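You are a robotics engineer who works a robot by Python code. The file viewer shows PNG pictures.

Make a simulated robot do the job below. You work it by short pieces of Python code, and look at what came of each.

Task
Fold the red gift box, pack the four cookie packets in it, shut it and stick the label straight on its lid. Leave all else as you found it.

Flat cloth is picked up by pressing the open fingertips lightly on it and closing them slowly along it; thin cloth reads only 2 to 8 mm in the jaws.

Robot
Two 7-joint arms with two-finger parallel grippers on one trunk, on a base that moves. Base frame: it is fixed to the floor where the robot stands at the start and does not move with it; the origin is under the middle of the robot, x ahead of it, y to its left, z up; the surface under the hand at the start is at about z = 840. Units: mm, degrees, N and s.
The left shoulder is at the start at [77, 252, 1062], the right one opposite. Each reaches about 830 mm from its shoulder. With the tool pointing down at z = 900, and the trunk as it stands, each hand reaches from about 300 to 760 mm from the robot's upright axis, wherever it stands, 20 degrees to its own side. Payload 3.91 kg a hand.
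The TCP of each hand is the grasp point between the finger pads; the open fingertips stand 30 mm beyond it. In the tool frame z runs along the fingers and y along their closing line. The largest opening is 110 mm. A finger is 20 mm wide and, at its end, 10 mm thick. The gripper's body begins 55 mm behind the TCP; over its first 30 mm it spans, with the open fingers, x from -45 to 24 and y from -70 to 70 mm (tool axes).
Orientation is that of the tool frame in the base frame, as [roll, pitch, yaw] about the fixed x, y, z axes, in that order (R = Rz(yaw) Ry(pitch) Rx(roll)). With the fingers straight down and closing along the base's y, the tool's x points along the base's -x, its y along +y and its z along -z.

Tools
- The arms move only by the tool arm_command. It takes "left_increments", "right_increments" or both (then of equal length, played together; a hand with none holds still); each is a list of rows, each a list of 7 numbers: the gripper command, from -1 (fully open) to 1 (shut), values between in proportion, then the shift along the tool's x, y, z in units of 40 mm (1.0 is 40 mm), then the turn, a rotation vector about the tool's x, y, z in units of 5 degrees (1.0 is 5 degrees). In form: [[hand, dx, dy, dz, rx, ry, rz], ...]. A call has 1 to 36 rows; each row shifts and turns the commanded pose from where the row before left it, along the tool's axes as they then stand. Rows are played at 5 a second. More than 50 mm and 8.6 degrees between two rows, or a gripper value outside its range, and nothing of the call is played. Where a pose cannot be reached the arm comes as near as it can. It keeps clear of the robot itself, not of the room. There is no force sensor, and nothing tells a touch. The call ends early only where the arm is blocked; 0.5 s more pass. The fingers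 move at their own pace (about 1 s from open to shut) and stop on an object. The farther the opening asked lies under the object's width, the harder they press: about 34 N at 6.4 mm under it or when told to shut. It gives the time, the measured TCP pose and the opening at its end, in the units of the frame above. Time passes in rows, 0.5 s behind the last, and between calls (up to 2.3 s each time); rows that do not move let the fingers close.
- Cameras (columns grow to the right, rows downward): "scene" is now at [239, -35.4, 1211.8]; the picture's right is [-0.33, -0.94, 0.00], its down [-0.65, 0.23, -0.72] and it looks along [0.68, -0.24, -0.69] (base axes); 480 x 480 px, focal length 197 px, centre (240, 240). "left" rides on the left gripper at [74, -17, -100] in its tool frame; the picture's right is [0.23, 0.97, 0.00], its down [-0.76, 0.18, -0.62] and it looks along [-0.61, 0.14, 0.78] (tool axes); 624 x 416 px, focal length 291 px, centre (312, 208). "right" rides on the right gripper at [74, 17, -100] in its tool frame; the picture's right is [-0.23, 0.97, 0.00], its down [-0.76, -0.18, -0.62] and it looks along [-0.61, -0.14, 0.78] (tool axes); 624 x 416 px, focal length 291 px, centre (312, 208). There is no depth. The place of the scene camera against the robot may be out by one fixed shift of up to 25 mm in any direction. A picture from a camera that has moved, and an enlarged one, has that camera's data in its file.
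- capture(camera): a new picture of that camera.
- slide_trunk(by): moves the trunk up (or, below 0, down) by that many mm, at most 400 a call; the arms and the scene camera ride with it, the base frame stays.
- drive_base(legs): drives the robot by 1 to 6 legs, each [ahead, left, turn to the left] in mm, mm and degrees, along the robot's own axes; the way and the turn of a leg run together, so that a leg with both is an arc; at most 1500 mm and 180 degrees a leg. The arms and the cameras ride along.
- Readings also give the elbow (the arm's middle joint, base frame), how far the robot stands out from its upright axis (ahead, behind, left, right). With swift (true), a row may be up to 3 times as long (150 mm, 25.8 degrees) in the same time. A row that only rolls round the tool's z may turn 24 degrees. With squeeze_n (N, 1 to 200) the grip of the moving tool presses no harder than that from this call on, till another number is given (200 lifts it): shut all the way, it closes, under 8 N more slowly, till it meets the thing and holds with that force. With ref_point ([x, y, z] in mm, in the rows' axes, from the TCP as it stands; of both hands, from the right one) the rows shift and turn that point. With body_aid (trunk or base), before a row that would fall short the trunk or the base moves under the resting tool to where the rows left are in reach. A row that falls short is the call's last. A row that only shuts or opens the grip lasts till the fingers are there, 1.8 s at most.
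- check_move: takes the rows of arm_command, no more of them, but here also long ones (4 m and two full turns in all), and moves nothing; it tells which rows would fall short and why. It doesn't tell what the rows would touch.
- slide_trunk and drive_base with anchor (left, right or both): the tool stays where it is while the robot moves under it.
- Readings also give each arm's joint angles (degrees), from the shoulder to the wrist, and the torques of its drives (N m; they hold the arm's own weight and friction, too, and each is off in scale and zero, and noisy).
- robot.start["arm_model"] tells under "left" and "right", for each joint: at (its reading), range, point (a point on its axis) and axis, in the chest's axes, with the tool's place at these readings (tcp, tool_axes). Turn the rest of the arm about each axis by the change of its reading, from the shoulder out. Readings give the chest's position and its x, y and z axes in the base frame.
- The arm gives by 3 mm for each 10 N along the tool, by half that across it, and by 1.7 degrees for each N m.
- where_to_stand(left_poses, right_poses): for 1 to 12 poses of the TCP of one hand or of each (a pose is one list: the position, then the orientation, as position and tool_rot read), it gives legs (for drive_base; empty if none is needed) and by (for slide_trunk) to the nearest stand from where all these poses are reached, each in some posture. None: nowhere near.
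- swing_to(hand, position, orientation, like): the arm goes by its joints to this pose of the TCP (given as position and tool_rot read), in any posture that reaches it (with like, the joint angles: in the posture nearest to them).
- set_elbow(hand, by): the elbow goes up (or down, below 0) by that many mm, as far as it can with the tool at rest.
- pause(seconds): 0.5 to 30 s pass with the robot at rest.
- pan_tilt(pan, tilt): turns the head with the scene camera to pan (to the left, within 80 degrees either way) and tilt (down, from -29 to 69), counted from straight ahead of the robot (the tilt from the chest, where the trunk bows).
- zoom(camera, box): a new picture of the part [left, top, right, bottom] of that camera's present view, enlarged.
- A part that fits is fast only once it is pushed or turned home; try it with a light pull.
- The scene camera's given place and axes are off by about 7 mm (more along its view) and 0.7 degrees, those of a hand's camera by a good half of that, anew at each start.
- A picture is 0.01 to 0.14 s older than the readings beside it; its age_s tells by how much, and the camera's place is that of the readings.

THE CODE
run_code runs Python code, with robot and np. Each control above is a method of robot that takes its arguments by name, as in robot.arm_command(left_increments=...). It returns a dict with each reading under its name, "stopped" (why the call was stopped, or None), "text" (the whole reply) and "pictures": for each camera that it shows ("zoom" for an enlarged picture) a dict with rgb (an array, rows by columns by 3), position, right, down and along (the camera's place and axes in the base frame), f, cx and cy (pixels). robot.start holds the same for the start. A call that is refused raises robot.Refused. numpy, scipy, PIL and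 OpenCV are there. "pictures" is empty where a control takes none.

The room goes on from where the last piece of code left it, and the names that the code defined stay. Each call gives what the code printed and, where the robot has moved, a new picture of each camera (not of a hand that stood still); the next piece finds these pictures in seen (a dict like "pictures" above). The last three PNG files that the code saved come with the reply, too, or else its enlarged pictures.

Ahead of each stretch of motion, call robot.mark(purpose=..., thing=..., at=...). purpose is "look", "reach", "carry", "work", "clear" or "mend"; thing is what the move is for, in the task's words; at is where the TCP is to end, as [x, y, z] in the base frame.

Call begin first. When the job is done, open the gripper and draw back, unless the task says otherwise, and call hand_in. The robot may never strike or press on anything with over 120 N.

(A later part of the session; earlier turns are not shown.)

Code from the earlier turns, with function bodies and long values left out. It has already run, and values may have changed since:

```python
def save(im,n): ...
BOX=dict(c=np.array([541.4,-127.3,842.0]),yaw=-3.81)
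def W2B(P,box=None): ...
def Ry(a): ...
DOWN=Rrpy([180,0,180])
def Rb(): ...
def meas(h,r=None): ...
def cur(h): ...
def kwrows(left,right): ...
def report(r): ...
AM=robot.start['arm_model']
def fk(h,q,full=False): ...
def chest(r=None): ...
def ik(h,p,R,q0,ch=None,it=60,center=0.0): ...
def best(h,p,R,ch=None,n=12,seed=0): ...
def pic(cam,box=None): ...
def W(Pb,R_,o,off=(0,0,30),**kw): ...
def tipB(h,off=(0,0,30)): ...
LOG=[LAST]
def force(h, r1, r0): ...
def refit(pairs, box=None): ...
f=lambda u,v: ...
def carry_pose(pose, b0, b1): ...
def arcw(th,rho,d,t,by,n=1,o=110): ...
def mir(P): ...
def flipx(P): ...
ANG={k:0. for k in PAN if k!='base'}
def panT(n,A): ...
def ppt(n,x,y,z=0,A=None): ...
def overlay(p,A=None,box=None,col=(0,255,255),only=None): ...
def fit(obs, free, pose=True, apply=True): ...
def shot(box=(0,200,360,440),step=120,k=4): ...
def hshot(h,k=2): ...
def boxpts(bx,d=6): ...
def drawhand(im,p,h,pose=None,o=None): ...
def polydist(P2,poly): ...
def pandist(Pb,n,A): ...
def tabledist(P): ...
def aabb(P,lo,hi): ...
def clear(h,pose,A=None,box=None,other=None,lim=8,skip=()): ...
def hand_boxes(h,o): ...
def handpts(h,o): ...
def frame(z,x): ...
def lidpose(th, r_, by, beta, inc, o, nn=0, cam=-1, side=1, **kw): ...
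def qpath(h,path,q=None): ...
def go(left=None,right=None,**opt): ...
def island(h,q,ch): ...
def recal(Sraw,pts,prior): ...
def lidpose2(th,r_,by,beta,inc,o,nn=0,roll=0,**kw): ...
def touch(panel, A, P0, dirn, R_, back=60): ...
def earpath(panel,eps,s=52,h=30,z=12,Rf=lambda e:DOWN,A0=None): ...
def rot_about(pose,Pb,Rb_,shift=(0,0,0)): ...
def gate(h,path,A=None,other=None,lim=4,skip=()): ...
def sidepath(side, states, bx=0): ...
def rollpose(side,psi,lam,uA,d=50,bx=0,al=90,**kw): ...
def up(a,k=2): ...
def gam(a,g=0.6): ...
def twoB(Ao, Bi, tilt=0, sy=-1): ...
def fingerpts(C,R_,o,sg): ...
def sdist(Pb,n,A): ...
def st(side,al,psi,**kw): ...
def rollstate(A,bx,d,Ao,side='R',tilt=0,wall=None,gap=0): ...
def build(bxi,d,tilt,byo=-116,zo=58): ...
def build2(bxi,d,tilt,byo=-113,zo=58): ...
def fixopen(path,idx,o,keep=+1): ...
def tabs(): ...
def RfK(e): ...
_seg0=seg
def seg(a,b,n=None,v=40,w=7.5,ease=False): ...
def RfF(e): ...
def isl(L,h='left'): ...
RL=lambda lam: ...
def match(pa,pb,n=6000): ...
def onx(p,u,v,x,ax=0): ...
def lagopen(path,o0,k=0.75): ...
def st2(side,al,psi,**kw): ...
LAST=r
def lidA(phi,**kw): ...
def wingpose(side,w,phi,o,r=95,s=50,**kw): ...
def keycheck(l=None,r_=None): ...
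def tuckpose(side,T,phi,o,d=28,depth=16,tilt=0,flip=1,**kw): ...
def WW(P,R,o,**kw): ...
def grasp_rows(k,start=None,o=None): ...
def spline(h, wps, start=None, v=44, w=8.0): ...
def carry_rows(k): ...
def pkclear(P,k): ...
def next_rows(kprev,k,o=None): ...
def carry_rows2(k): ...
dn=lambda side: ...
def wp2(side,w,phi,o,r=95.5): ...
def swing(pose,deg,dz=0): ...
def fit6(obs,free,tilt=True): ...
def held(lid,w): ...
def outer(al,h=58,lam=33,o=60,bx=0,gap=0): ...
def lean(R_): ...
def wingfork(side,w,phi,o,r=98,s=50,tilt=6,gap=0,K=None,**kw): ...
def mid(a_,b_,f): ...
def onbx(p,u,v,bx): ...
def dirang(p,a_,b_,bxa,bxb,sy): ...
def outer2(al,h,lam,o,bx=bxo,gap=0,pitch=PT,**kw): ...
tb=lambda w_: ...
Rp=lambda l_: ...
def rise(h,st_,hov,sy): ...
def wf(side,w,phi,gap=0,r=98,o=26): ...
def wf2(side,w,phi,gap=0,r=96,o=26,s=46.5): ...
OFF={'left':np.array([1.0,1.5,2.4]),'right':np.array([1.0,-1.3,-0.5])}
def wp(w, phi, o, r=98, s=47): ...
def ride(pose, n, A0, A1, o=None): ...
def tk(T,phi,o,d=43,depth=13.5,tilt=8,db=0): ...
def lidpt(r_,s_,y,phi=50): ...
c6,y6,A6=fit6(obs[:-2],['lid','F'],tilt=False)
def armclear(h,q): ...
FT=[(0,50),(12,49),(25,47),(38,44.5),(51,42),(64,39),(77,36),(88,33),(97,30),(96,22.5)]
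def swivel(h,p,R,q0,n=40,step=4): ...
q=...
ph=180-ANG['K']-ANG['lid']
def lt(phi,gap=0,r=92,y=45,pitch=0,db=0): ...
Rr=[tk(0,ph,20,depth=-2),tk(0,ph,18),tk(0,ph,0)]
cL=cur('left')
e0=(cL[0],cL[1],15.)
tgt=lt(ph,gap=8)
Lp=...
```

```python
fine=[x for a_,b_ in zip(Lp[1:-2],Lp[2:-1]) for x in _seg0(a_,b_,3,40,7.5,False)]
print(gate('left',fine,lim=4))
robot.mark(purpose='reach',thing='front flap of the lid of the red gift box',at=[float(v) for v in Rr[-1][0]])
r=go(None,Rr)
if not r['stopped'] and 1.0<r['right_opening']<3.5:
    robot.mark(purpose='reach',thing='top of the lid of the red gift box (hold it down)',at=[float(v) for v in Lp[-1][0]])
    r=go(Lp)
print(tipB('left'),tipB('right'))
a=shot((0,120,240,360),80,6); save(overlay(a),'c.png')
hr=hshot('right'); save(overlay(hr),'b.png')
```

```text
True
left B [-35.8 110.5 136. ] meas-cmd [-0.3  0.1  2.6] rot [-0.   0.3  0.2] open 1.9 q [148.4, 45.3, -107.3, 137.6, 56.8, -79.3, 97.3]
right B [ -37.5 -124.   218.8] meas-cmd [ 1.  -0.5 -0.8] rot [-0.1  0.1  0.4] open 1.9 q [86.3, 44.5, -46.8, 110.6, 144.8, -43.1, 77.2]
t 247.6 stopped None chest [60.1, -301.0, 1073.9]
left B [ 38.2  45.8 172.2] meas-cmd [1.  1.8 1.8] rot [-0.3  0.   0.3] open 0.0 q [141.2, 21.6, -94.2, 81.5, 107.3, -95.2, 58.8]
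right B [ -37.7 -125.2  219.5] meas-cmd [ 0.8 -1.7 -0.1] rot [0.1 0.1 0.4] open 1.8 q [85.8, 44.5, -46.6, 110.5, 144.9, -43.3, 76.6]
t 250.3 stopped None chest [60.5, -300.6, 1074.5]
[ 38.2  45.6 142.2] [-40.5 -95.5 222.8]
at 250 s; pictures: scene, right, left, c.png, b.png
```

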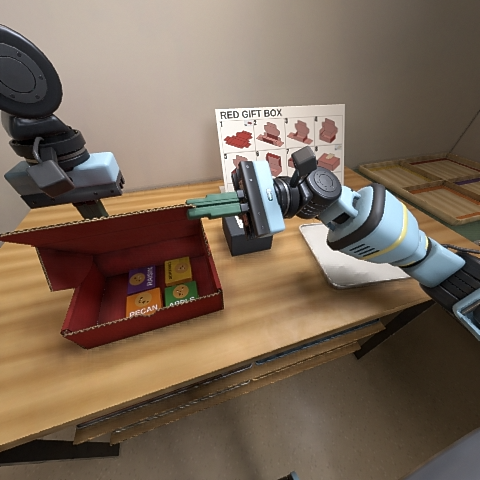

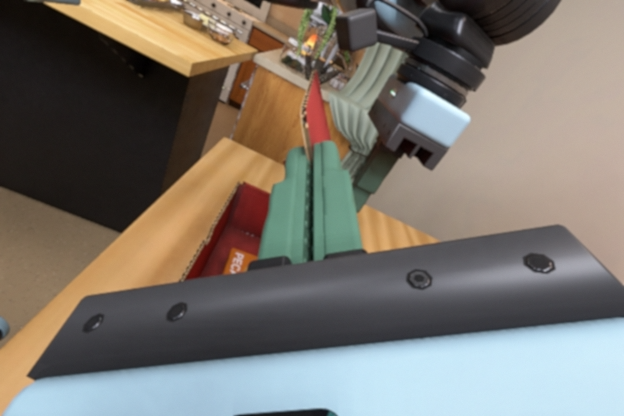

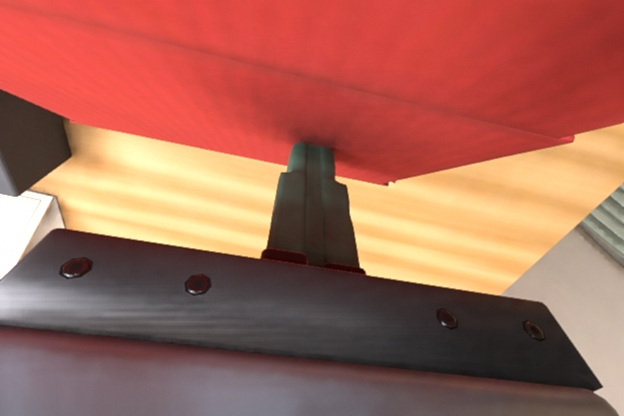

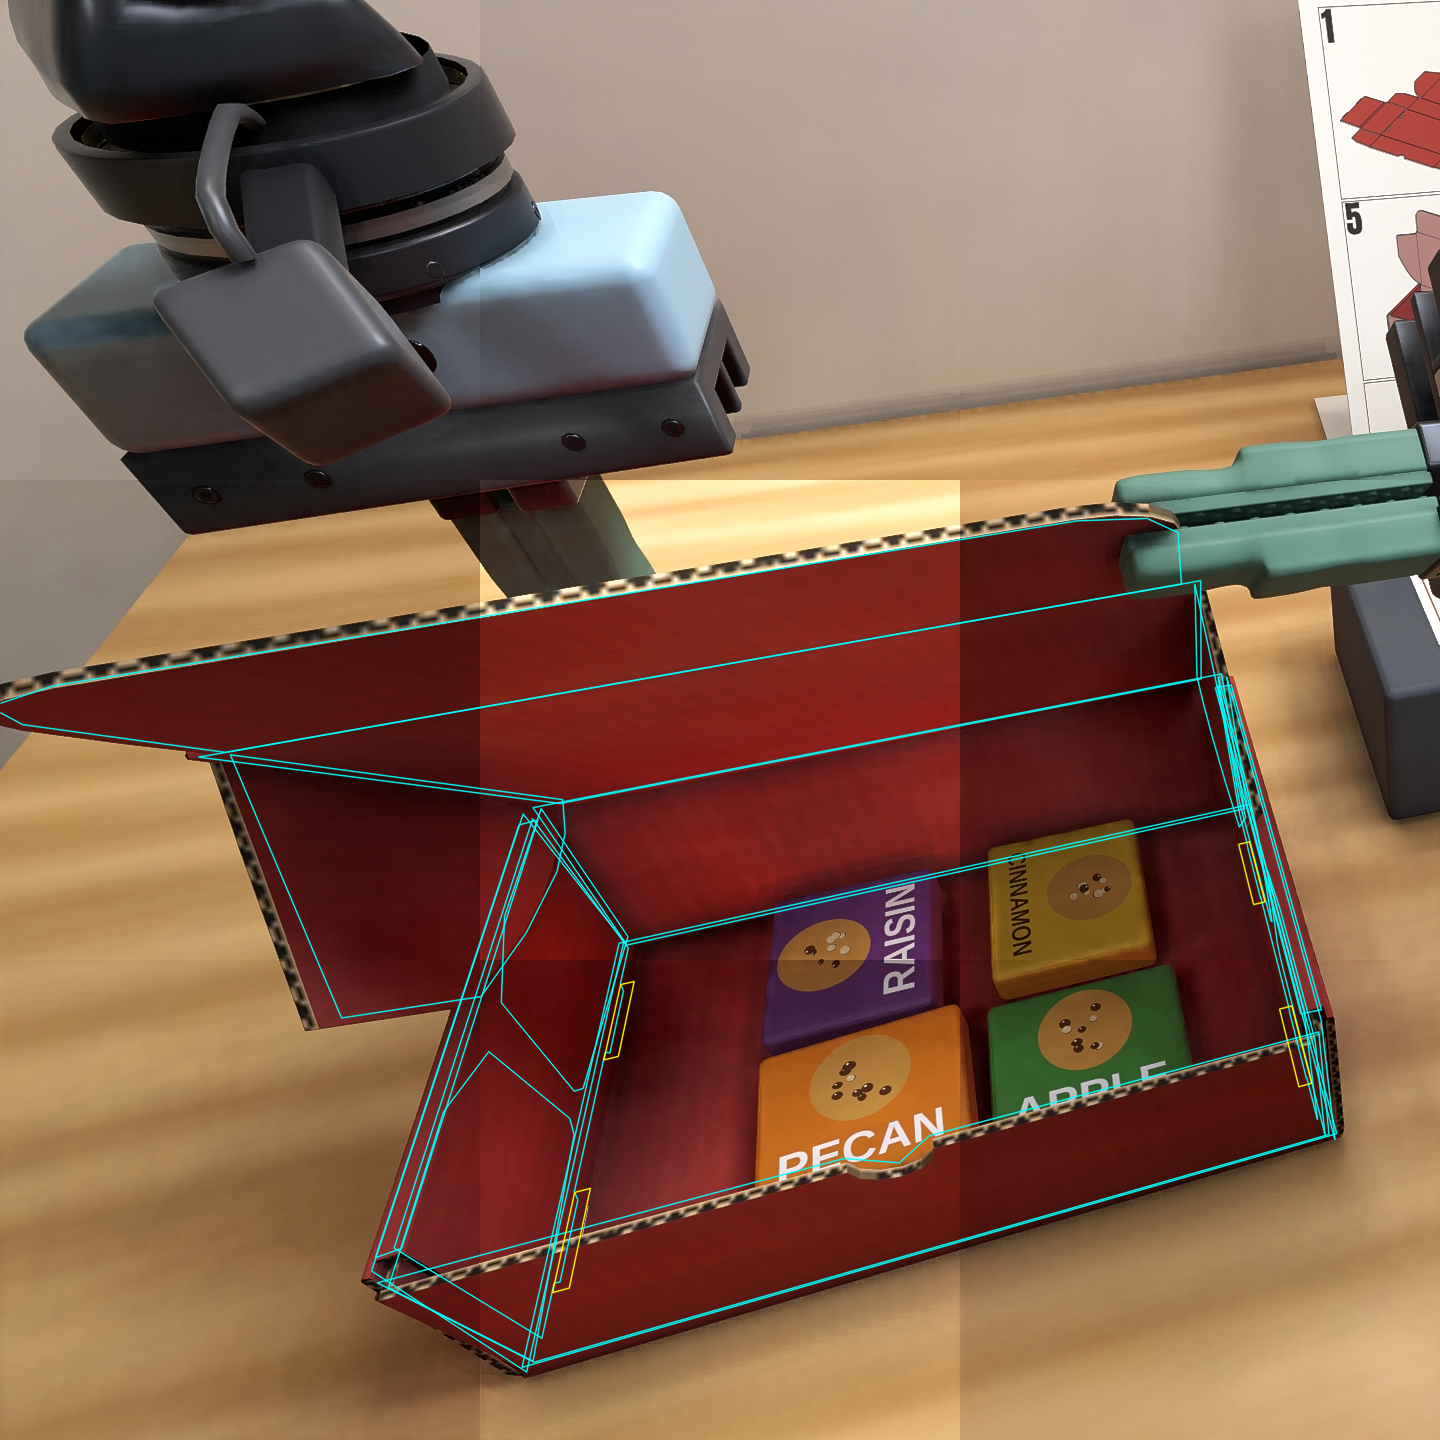

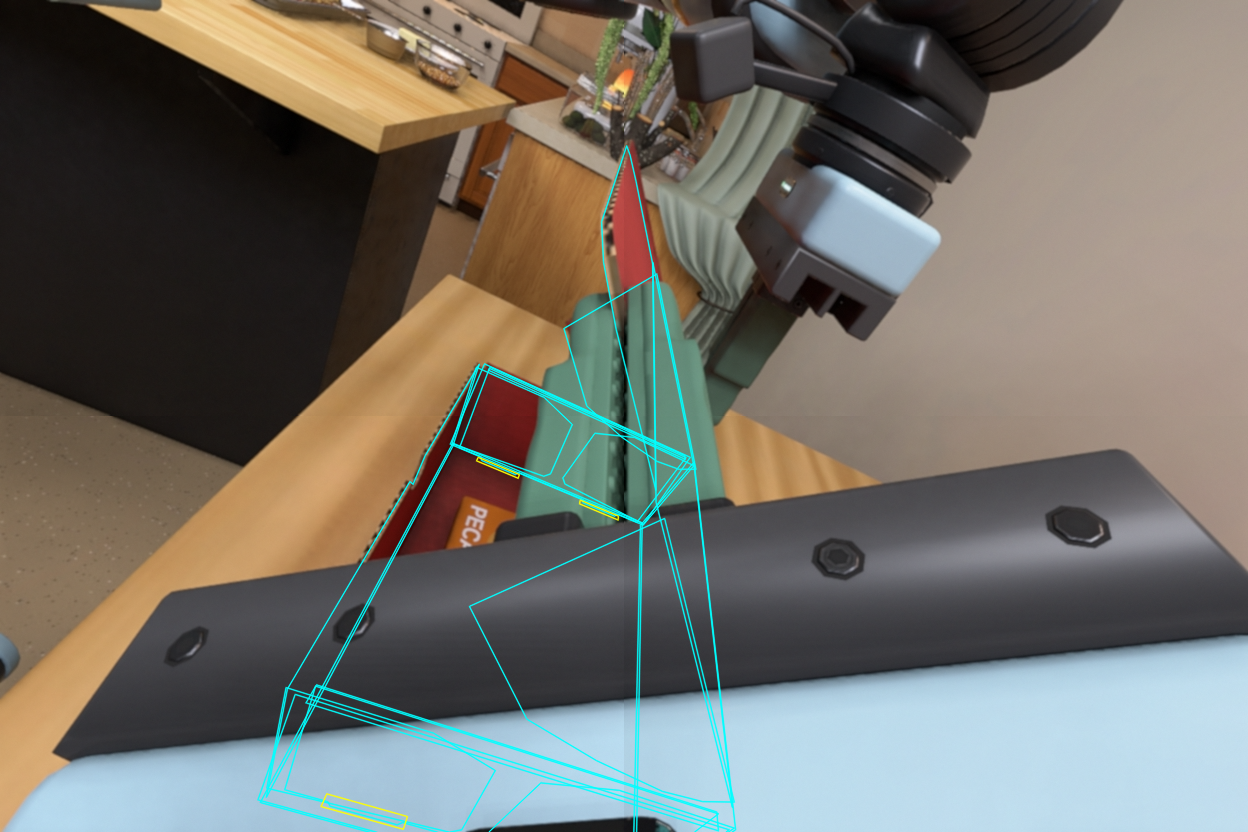

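```python
ANG.update(WL=87)
A0=lidA(ph,T=0); R0=cur('right'); L0=cur('left'); dL=L0[0]-lt(ph,gap=-0.5)[0]
def pair(T,phi,db,gap=-0.5):
    p,R,o=ride(R0,'T',A0,lidA(phi,T=T)); return lt(phi,gap=gap,db=db),(p+[db,0,0],R,o)
S1=[pair(T,ph-(ph-42)*T/51,1.0*T/51) for T in np.linspace(0,51,9)[1:]]
robot.mark(purpose='work',thing='front flap of the lid of the red gift box (fold in)',at=[float(v) for v in S1[-1][1][0]])
r=go([s[0] for s in S1],[s[1] for s in S1]); print(r['right_elbow'],armclear('right',np.array(r['right_joint angles'])))
if not r['stopped']:
    r=robot.set_elbow(hand='right',by=float(np.clip(975-r['right_elbow'][2],0,110))); LAST=r; report(r); print(r['right_elbow'],r['text'][:200],armclear('right',np.array(r['right_joint angles'])))
ANG.update(lidA(42,T=51))
a=shot((0,120,240,360),80,6); save(overlay(a),'c.png')
hr=hshot('right'); save(overlay(hr),'b.png')
```

```text
left B [ 29.7  45.  165.2] meas-cmd [1.2 1.  3.9] rot [-0.3  0.   0.2] open 0.0 q [140.9, 22.8, -94.1, 84.8, 107.0, -94.5, 60.8]
right B [ -65.7 -124.2  166.3] meas-cmd [ 1.2 -0.7 -0.9] rot [-0.   0.6  0.5] open 1.8 q [74.8, 41.2, -37.3, 114.3, 128.6, -52.9, 27.4]
t 252.4 stopped None chest [61.1, -301.0, 1073.1]
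[272.8, -758.2, 888.2] (np.float64(78.82565675988515), np.float64(80.68775389381292), array([ 272., -759.,  885.]), array([ 472., -561., 1012.]))
left B [ 29.8  45.  164.8] meas-cmd [1.3 1.  3.5] rot [-0.3  0.   0.2] open 0.0 q [140.8, 22.8, -94.1, 84.7, 107.0, -94.5, 60.8]
right B [ -65.6 -124.   166.6] meas-cmd [ 1.3 -0.5 -0.6] rot [-0.   0.6  0.5] open 1.8 q [95.4, 52.5, -65.6, 114.3, 154.2, -40.7, 6.7]
t 253.7 stopped None chest [61.1, -301.0, 1073.2]
[283.5, -804.0, 973.7] clock: 253.7
left_position: [549.6, -205.3, 1007.1]
left_tool_rot: [-179.7, 0.0, 178.6]
left_opening: 0.0
left_joint angles: [140.8, 22.8, -94.1, 84.7, 107.0, -94.5, 60.8]
left_joint torques: [27.72,  (np.float64(143.1486914650204), np.float64(132.04131694490925), array([ 283., -801.,  973.]), array([ 473., -560., 1012.]))
at 254 s; pictures: scene, right, left, c.png, b.png
```

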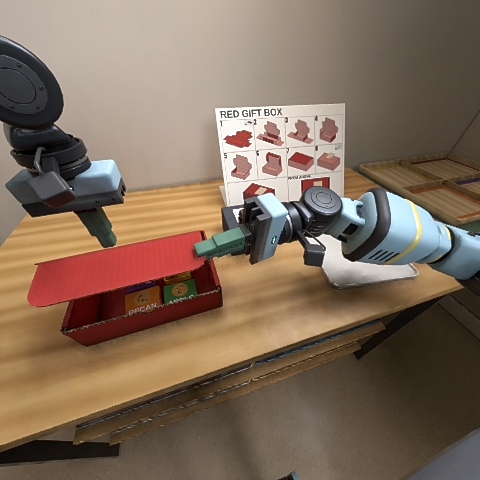

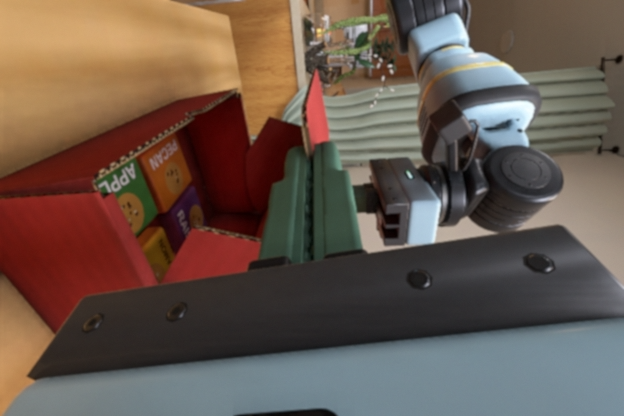

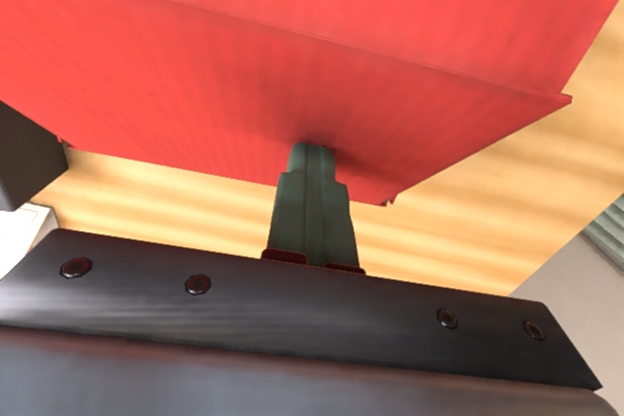

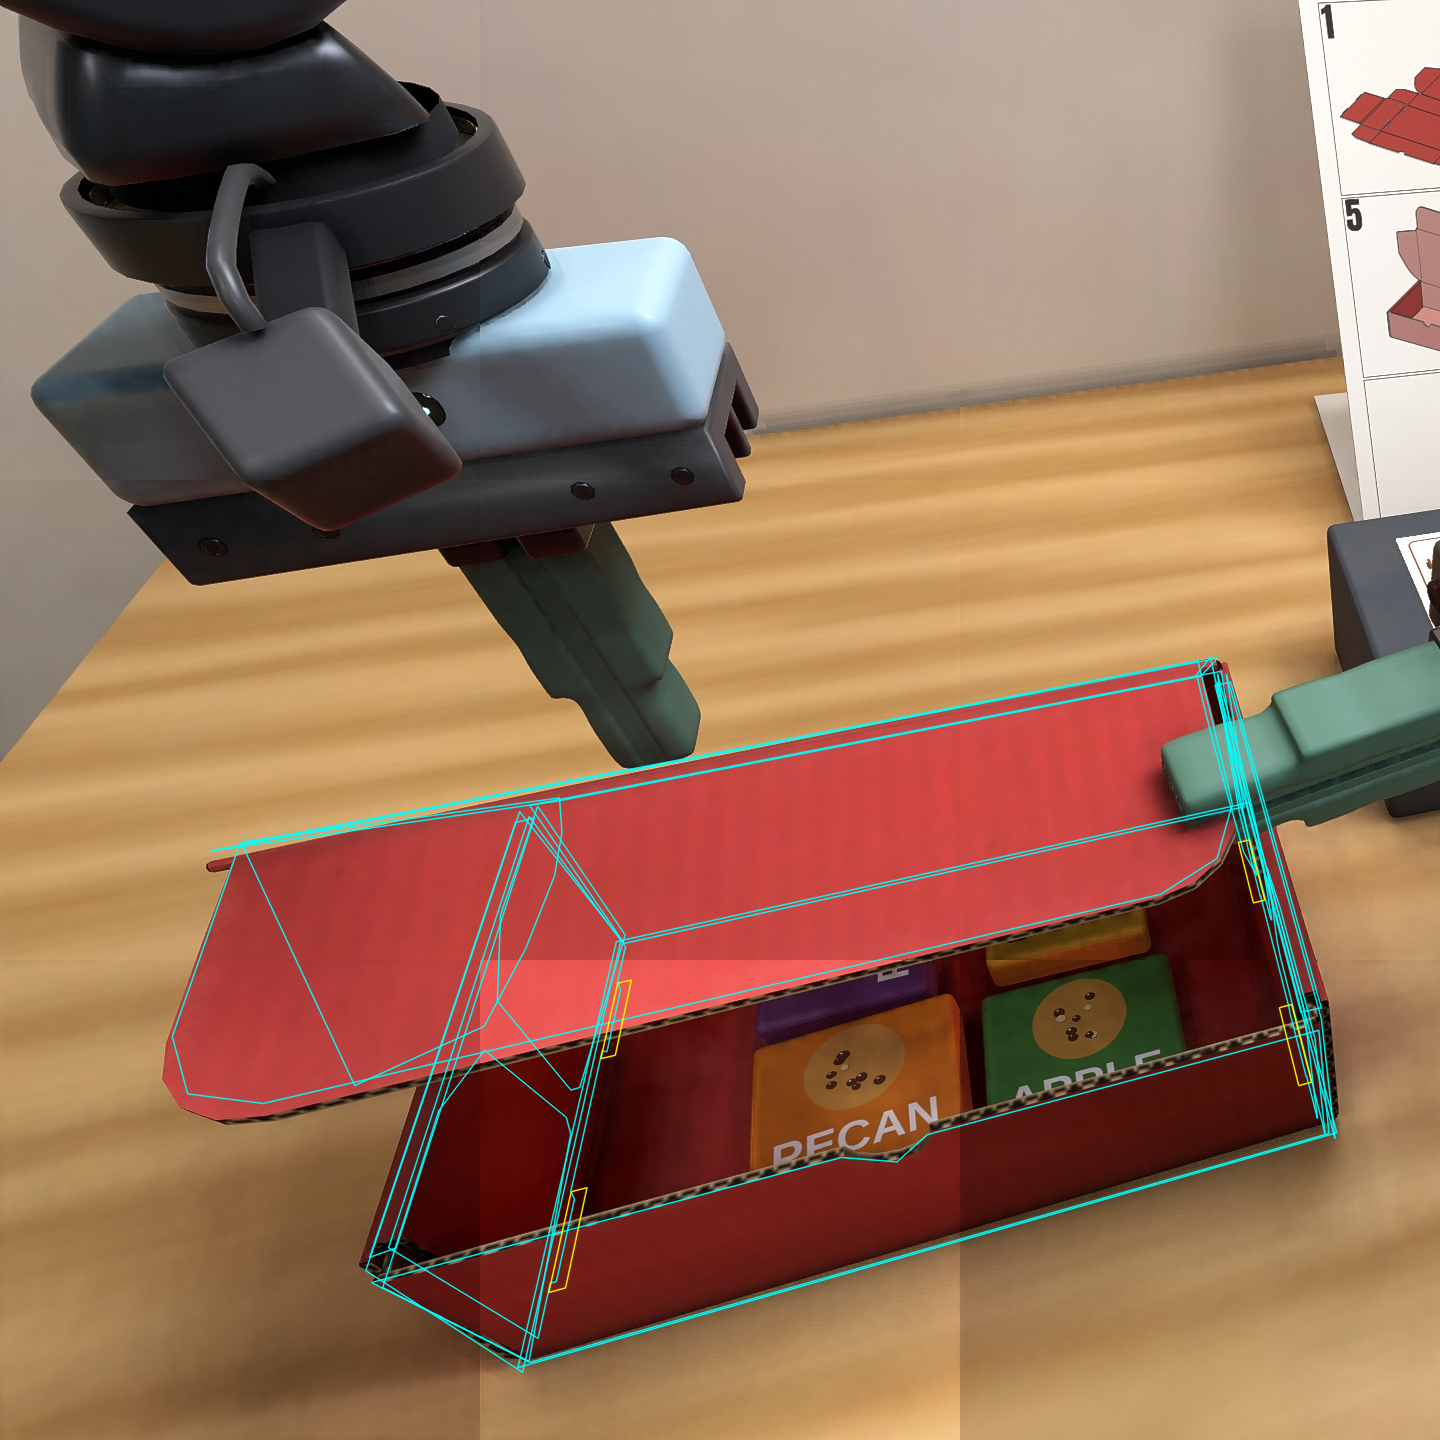

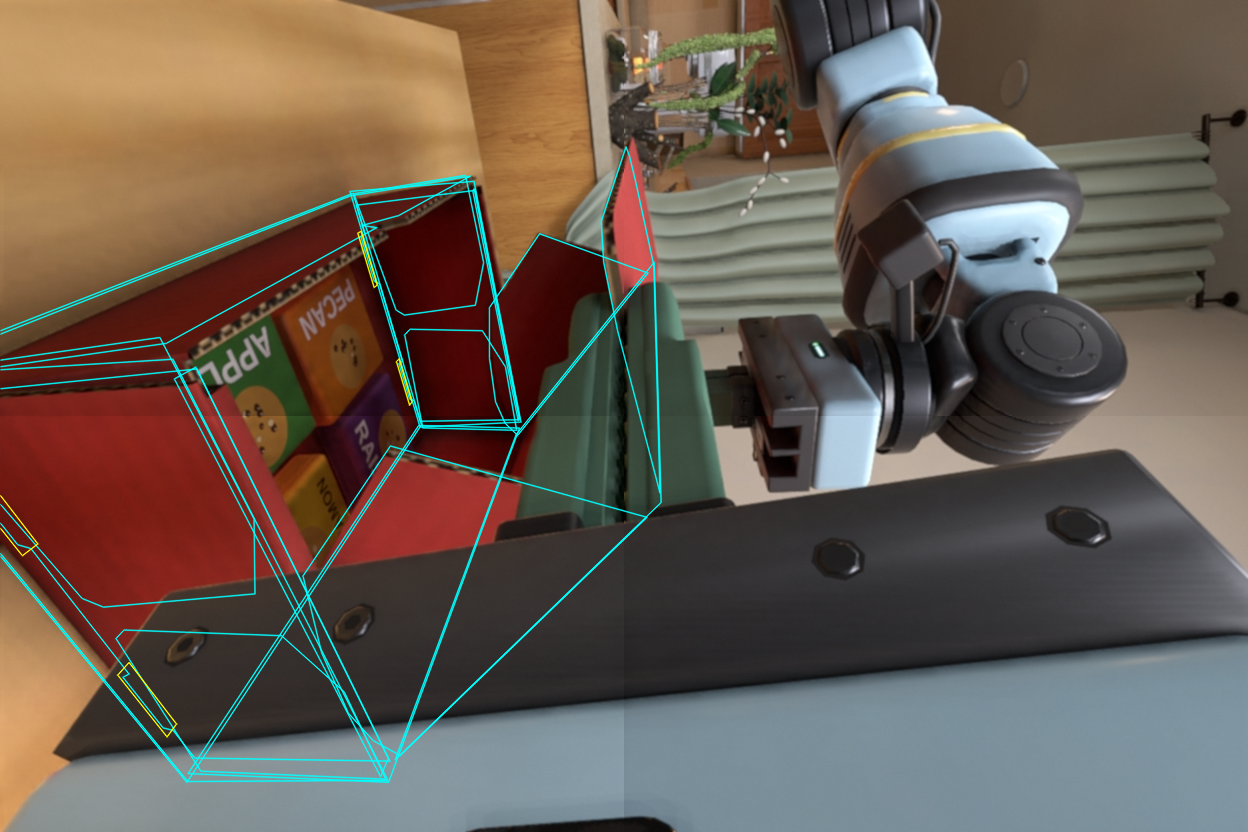

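```python
zz=pic('right',(60,150,230,260)); save(gam(zz['rgb'],0.55),'a.png')
obs=[(a,'OL',-80.3,196.8,360,1265,-2.7),(a,'OL',-80.3,123,519,1360,-2.7),(a,'F',-151.8,120.5,375,1282,-2.7),(a,'F',-151.8,-11,924,1131,-2.7),(a,'OR',-80.3,-123,1339,1113,-2.7),(a,'OR',-80.3,-196.8,1328,1000,-2.7),
(a,'lid',305,112.4,208,866,-1.3),(a,'T',352,107.3,163,1080,-2.7),(hr,'OR',-80.3,-196.8,211,393,-2.7),(hr,'F',-151.8,-120.5,190,356,-2.7),(hr,'OL',-80.3,196.8,482,186,-2.7),(hr,'WL',276.4,175.7,540,235),(hr,'WR',276.4,-175.7,392,458,-2.7),(hr,'T',372,87,633,141,-2.7),(hr,'T',372,-87,616,205,-2.7)]
ANG.update(WL=88,WR=88)
c6,y6,A6=fit6(obs,['lid','F','T']); c7=fit6(obs,['lid','F','T','K']);  c8=fit6(obs,['lid','F','T','K'],tilt=False)
```

```text
c [ 523.4 -250.8  848.3] yaw -1.1 roll,pitch [-0.8 -1.4] {'lid': 55.3, 'F': 85.7, 'T': 47.9} res [1.4 0.8 1.2 1.4 1.4 2.3 1.9 5.1 3.  1.3 1.5 2.9 1.  2.6 0.6]
corner heights [2.3, 5.9, 6.2, 9.8]
c [ 523.2 -250.7  847.5] yaw -1.1 roll,pitch [-0.8 -0.9] {'lid': 53.8, 'F': 85.3, 'T': 48.6, 'K': 86.3} res [1.3 0.6 1.1 1.4 1.4 2.5 1.9 5.1 2.9 1.3 1.6 2.8 0.4 2.6 0.6]
corner heights [2.2, 5.7, 4.6, 8.2]
c [ 524.5 -247.9  842.3] yaw -0.8 roll,pitch [-0.  0.] {'lid': 49.0, 'F': 85.1, 'T': 49.0, 'K': 89.9} res [1.5 1.7 1.  1.  1.2 1.8 1.6 6.1 6.  3.  3.  3.2 3.  1.5 2.4]
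corner heights [-0.0, 0.0, -0.0, 0.0]
at 254 s; pictures: a.png
```

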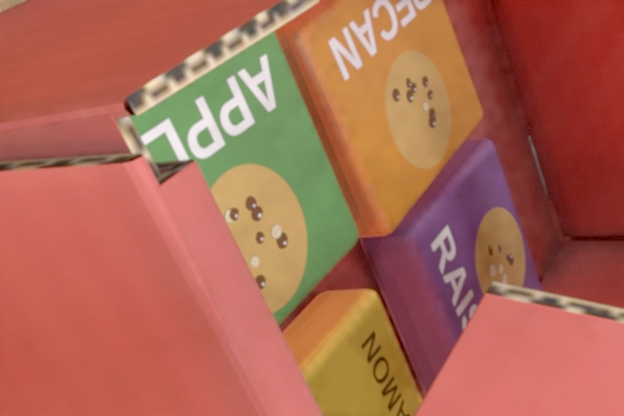

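```python
S2=[pair(T,42-10*(T-51)/47,1.0+1.0*(T-51)/47) for T in np.linspace(51,98,8)[1:]]
q=np.array(LAST['right_joint angles'])
for s in S2+[pair(97,23,2)]: q,e,m=ik('right',s[1][0],s[1][1],q,it=16,center=2)
print(q.round(),armclear('right',q))
robot.mark(purpose='work',thing='front flap of the lid of the red gift box (fold in)',at=[float(v) for v in S2[-1][1][0]])
r=go([s[0] for s in S2],[s[1] for s in S2]); print(r['right_elbow'],armclear('right',np.array(r['right_joint angles'])))
ANG.update(lidA(32,T=97))
a=shot((0,120,240,360),80,6); save(overlay(a),'c.png')
hr=hshot('right'); save(overlay(hr),'b.png')
```

```text
[ 73.  47. -47. 116. 123. -44. -42.] (np.float64(80.49407902793271), np.float64(73.71243622753497), array([ 250., -782.,  892.]), array([ 453., -559.,  961.]))
left B [ 20.5  43.9 151.3] meas-cmd [ 0.8 -0.2  2.7] rot [-0.3  0.   0.2] open 0.0 q [140.0, 23.9, -94.4, 87.9, 106.2, -93.3, 62.6]
right B [ -58.2 -124.8  114.9] meas-cmd [ 0.4 -1.3 -1.2] rot [0.  0.5 0.7] open 1.8 q [80.1, 48.5, -51.4, 114.6, 130.2, -43.9, -35.8]
t 255.5 stopped None chest [61.3, -300.9, 1073.2]
[266.2, -786.5, 916.8] (np.float64(98.19794977520775), np.float64(91.00024012983374), array([ 267., -787.,  917.]), array([ 466., -561.,  982.]))
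at 256 s; pictures: scene, right, left, c.png, b.png
```

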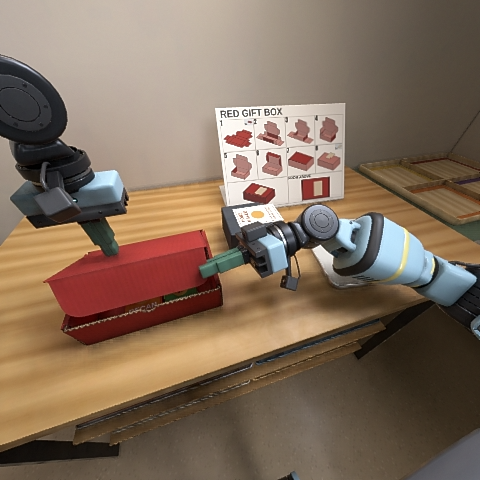

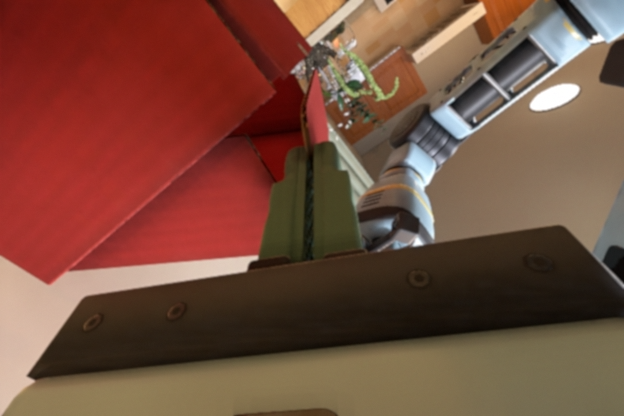

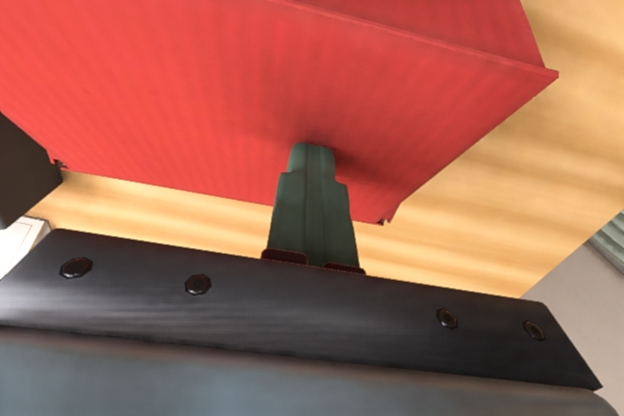

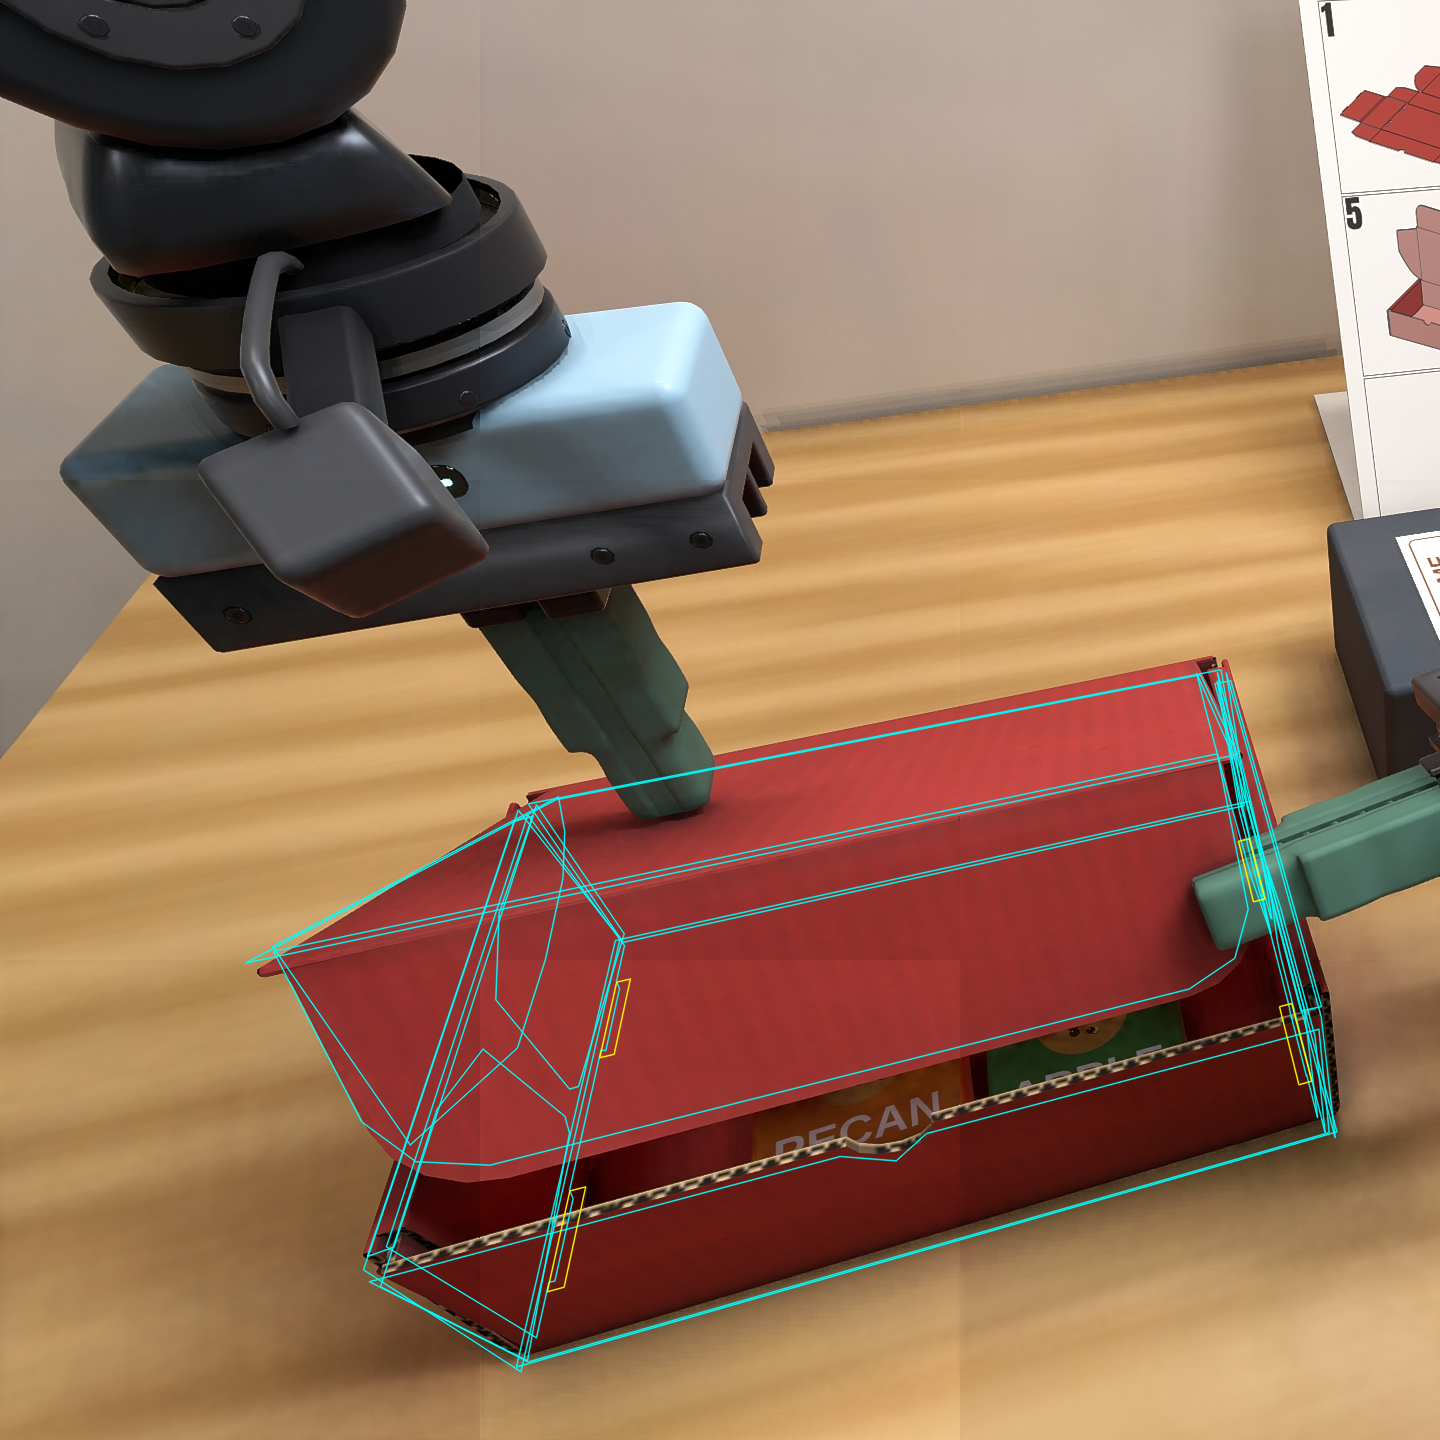

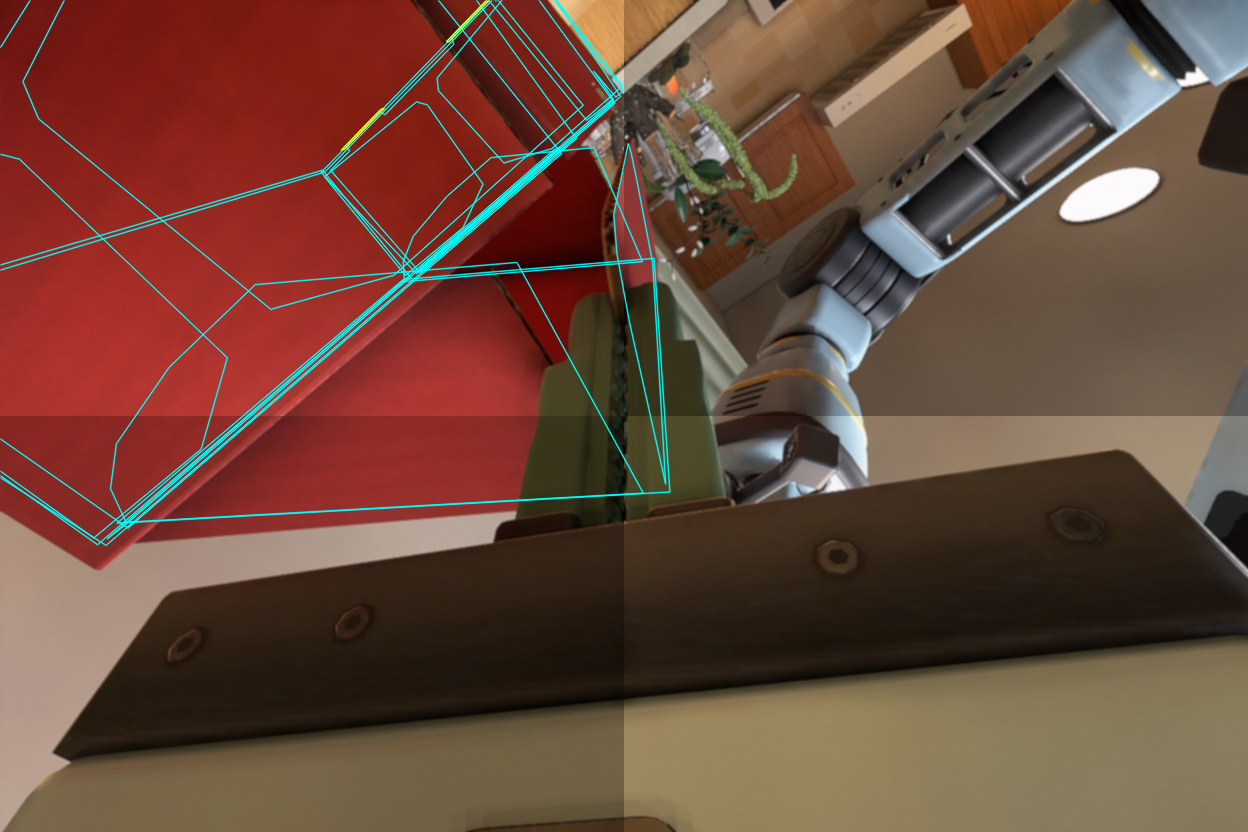

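```python
zz=pic('right',(235,40,335,130)); save(gam(zz['rgb'],0.4),'a.png')
obs=[(a,'OL',-80.3,196.8,364,1254,-2.7),(a,'OL',-80.3,123,523,1354,-2.7),(a,'F',-151.8,120.5,378,1270,-2.7),(a,'F',-151.8,-11,934,1120,-2.7),(a,'OR',-80.3,-123,1340,1108,-2.7),(a,'OR',-80.3,-196.8,1329,993,-2.7),
(a,'lid',305,112.4,259,972,-1.3),(a,'lid',305,-112.4,1241,756,-1.3),(a,'K',151.5,120.5,527,794,-2),(a,'K',151.5,-120.5,1215,658,-2),(a,'OL',80.3,196.8,510,805,-2.7),(a,'OR',80.3,-196.8,1228,661,-2.7),(a,'T',372,87,473,1182,-2.7),(a,'T',372,-87,1188,990,-2.7),
(hr,'OR',-80.3,-196.8,553,183,-2.7),(hr,'OR',80.3,-196.8,99,570,-2.7),(hr,'WR',276.4,-175.7,492,272,-2.7),(hr,'T',372,87,632,146,-2.7)]
c6,y6,A6=fit6(obs,['lid','F','T','K'])
print('tip',ppt('T',372,0,-2.7,A6).round(1),'F top inner',ppt('F',-151.8,0,0,A6).round(1),'phi',180-A6['K']-A6['lid'])
for dphi in(4,6,8,10): 
    A_=dict(A6); A_['lid']+=dphi; print(dphi,ppt('T',372,0,-2.7,A_).round(1))
```

```text
c [ 524.8 -250.2  843.3] yaw -1.1 roll,pitch [-0.4 -0.3] {'lid': 62.0, 'F': 86.2, 'T': 93.7, 'K': 87.2} res [0.7 0.9 0.2 1.4 1.7 0.6 2.  2.4 0.3 0.8 1.3 1.9 4.  1.2 1.5 1.2 0.9 3.9]
corner heights [-0.2, 1.5, 0.6, 2.2]
tip [-81.3   0.   91.3] F top inner [-82.8   0.   71.7] phi 30.849314906251657
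4 [-82.2   0.   79.8]
6 [-82.4   0.   74. ]
8 [-82.4   0.   68.3]
10 [-82.2   0.   62.5]
at 256 s; pictures: a.png
```

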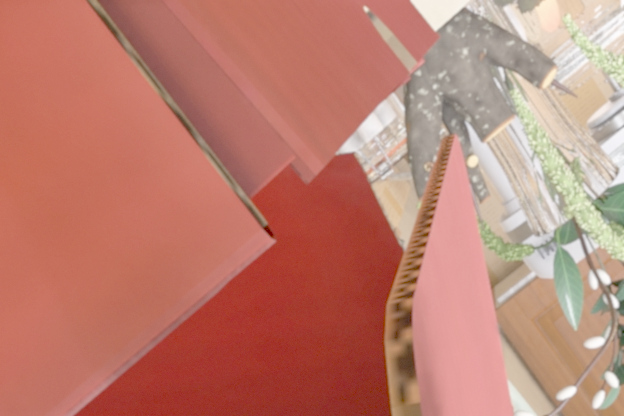

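```python
BOX['c'][:2]=c6[:2]; BOX['yaw']=y6; ANG.update({k:A6[k] for k in('lid','F','T','K')})
def onby(p,u,v,by):
    d=p['along']+p['right']*(u-p['cx'])/p['f']+p['down']*(v-p['cy'])/p['f']
    o=W2B(p['position']); dd=Rb().T@d
    return (o+dd*(by-o[1])/dd[1]).round(1)
print('tip near outer',onby(zz,413,309,-87),'inner',onby(zz,388,301,-87),'far outer',onby(zz,456,136,87))
print('F near outer',onby(zz,307,183,-120.5),'F far outer',onby(zz,437,36,120.5),'notch',onby(zz,410,73,-11),onby(zz,422,58,11),'OR corner',onby(zz,274,240,-125.7))
print('cam',W2B(zz['position']).round(1),tipB('right'),tipB('left'))
R_=Rb().T@meas('right')[1]; print('tool x in B',R_[:,0].round(3),'y',R_[:,1].round(3))
z7=pic('scene',(50,300,110,345)); save(gam(z7['rgb'],0.5),'a.png')
z8=pic('scene',(185,255,235,305)); save(gam(z8['rgb'],0.5),'b.png')
```

```text
tip near outer [-79.6 -87.   91. ] inner [-78.  -87.   88.8] far outer [-80.7  87.   90.9]
F near outer [ -84.2 -120.5   74.4] F far outer [-87.3 120.5  73.6] notch [-87.2 -11.   74.4] [-88.5  11.   74.1] OR corner [ -80.6 -125.7   75.9]
cam [-103.1 -231.9   72.2] [-67.3 -94.  111.1] [ 14.6  44.1 121.3]
tool x in B [-0.41 -0.14 -0.9 ] y [-0.91 -0.    0.41]
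at 256 s; pictures: a.png, b.png
```

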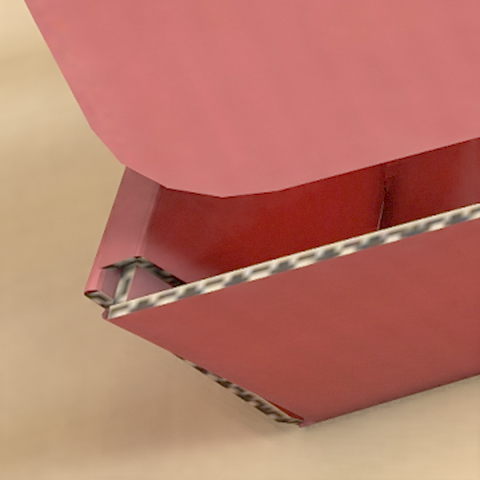

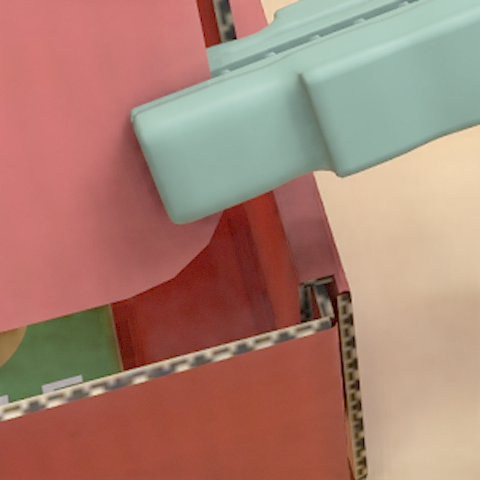

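```python
A0=dict(ANG); ph=180-ANG['K']-ANG['lid']; R0=cur('right'); L0=cur('left')
def rideL(A1,dz=0):
    c0=L0[0]+L0[1]@[10,0,30]; c1=ride((c0,L0[1],0),'lid',A0,A1)[0]; return (L0[0]+c1-c0+[0,0,dz],L0[1],0.)
def pair2(T,phi,db=0):
    A1=lidA(phi,T=T); p,R,o=ride(R0,'T',A0,A1); l=rideL(A1); return (l[0]+[db,0,0],l[1],0.),(p+[db,0,0],R,o)
S3=[pair2(96,ph-1,0.3),pair2(97.2,ph-3,0.7),pair2(97.2,ph-5.8,1),pair2(96.5,22.5,1)]
for s in S3: print(tb(s[0]),tb(s[1]))
robot.mark(purpose='work',thing='front flap of the lid of the red gift box (tuck it inside the front wall)',at=[float(v) for v in S3[-1][1][0]])
r=go([s[0] for s in S3],[s[1] for s in S3]); print(r['right_elbow'],armclear('right',np.array(r['right_joint angles'])))
ANG.update(lidA(22.5,T=96))
a=shot((0,120,240,360),80,6); save(overlay(a),'c.png')
zz=pic('right',(235,40,375,180)); save(gam(zz['rgb'],0.4),'a.png')
z8=pic('scene',(185,262,235,312)); save(gam(z8['rgb'],0.5),'b.png')
```

```text
[ 13.3  44.5 117.2] [-66.1 -92.7 109. ]
[ 12.2  44.5 114.4] [-66.1 -92.7 103.4]
[ 10.4  44.5 110.4] [-67.2 -92.7  96.1]
[  8.8  44.5 106.7] [-68.7 -92.7  89.5]
left B [  8.2  45.3 140. ] meas-cmd [-0.6  0.8  3.3] rot [-0.3  0.   0.2] open 0.0 q [139.3, 24.6, -95.6, 90.1, 105.8, -91.4, 63.7]
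right B [ -67.6 -122.7   93.1] meas-cmd [ 0.4 -0.3 -0.4] rot [-0.   0.5  0.6] open 1.8 q [74.9, 47.9, -49.6, 114.9, 126.4, -43.3, -47.4]
t 256.8 stopped None chest [59.3, -301.2, 1074.9]
[255.1, -788.3, 904.1] (np.float64(85.06662681717573), np.float64(76.42095228013297), array([ 253., -785.,  901.]), array([ 457., -561.,  959.]))
at 257 s; pictures: scene, right, left, c.png, a.png, b.png
```

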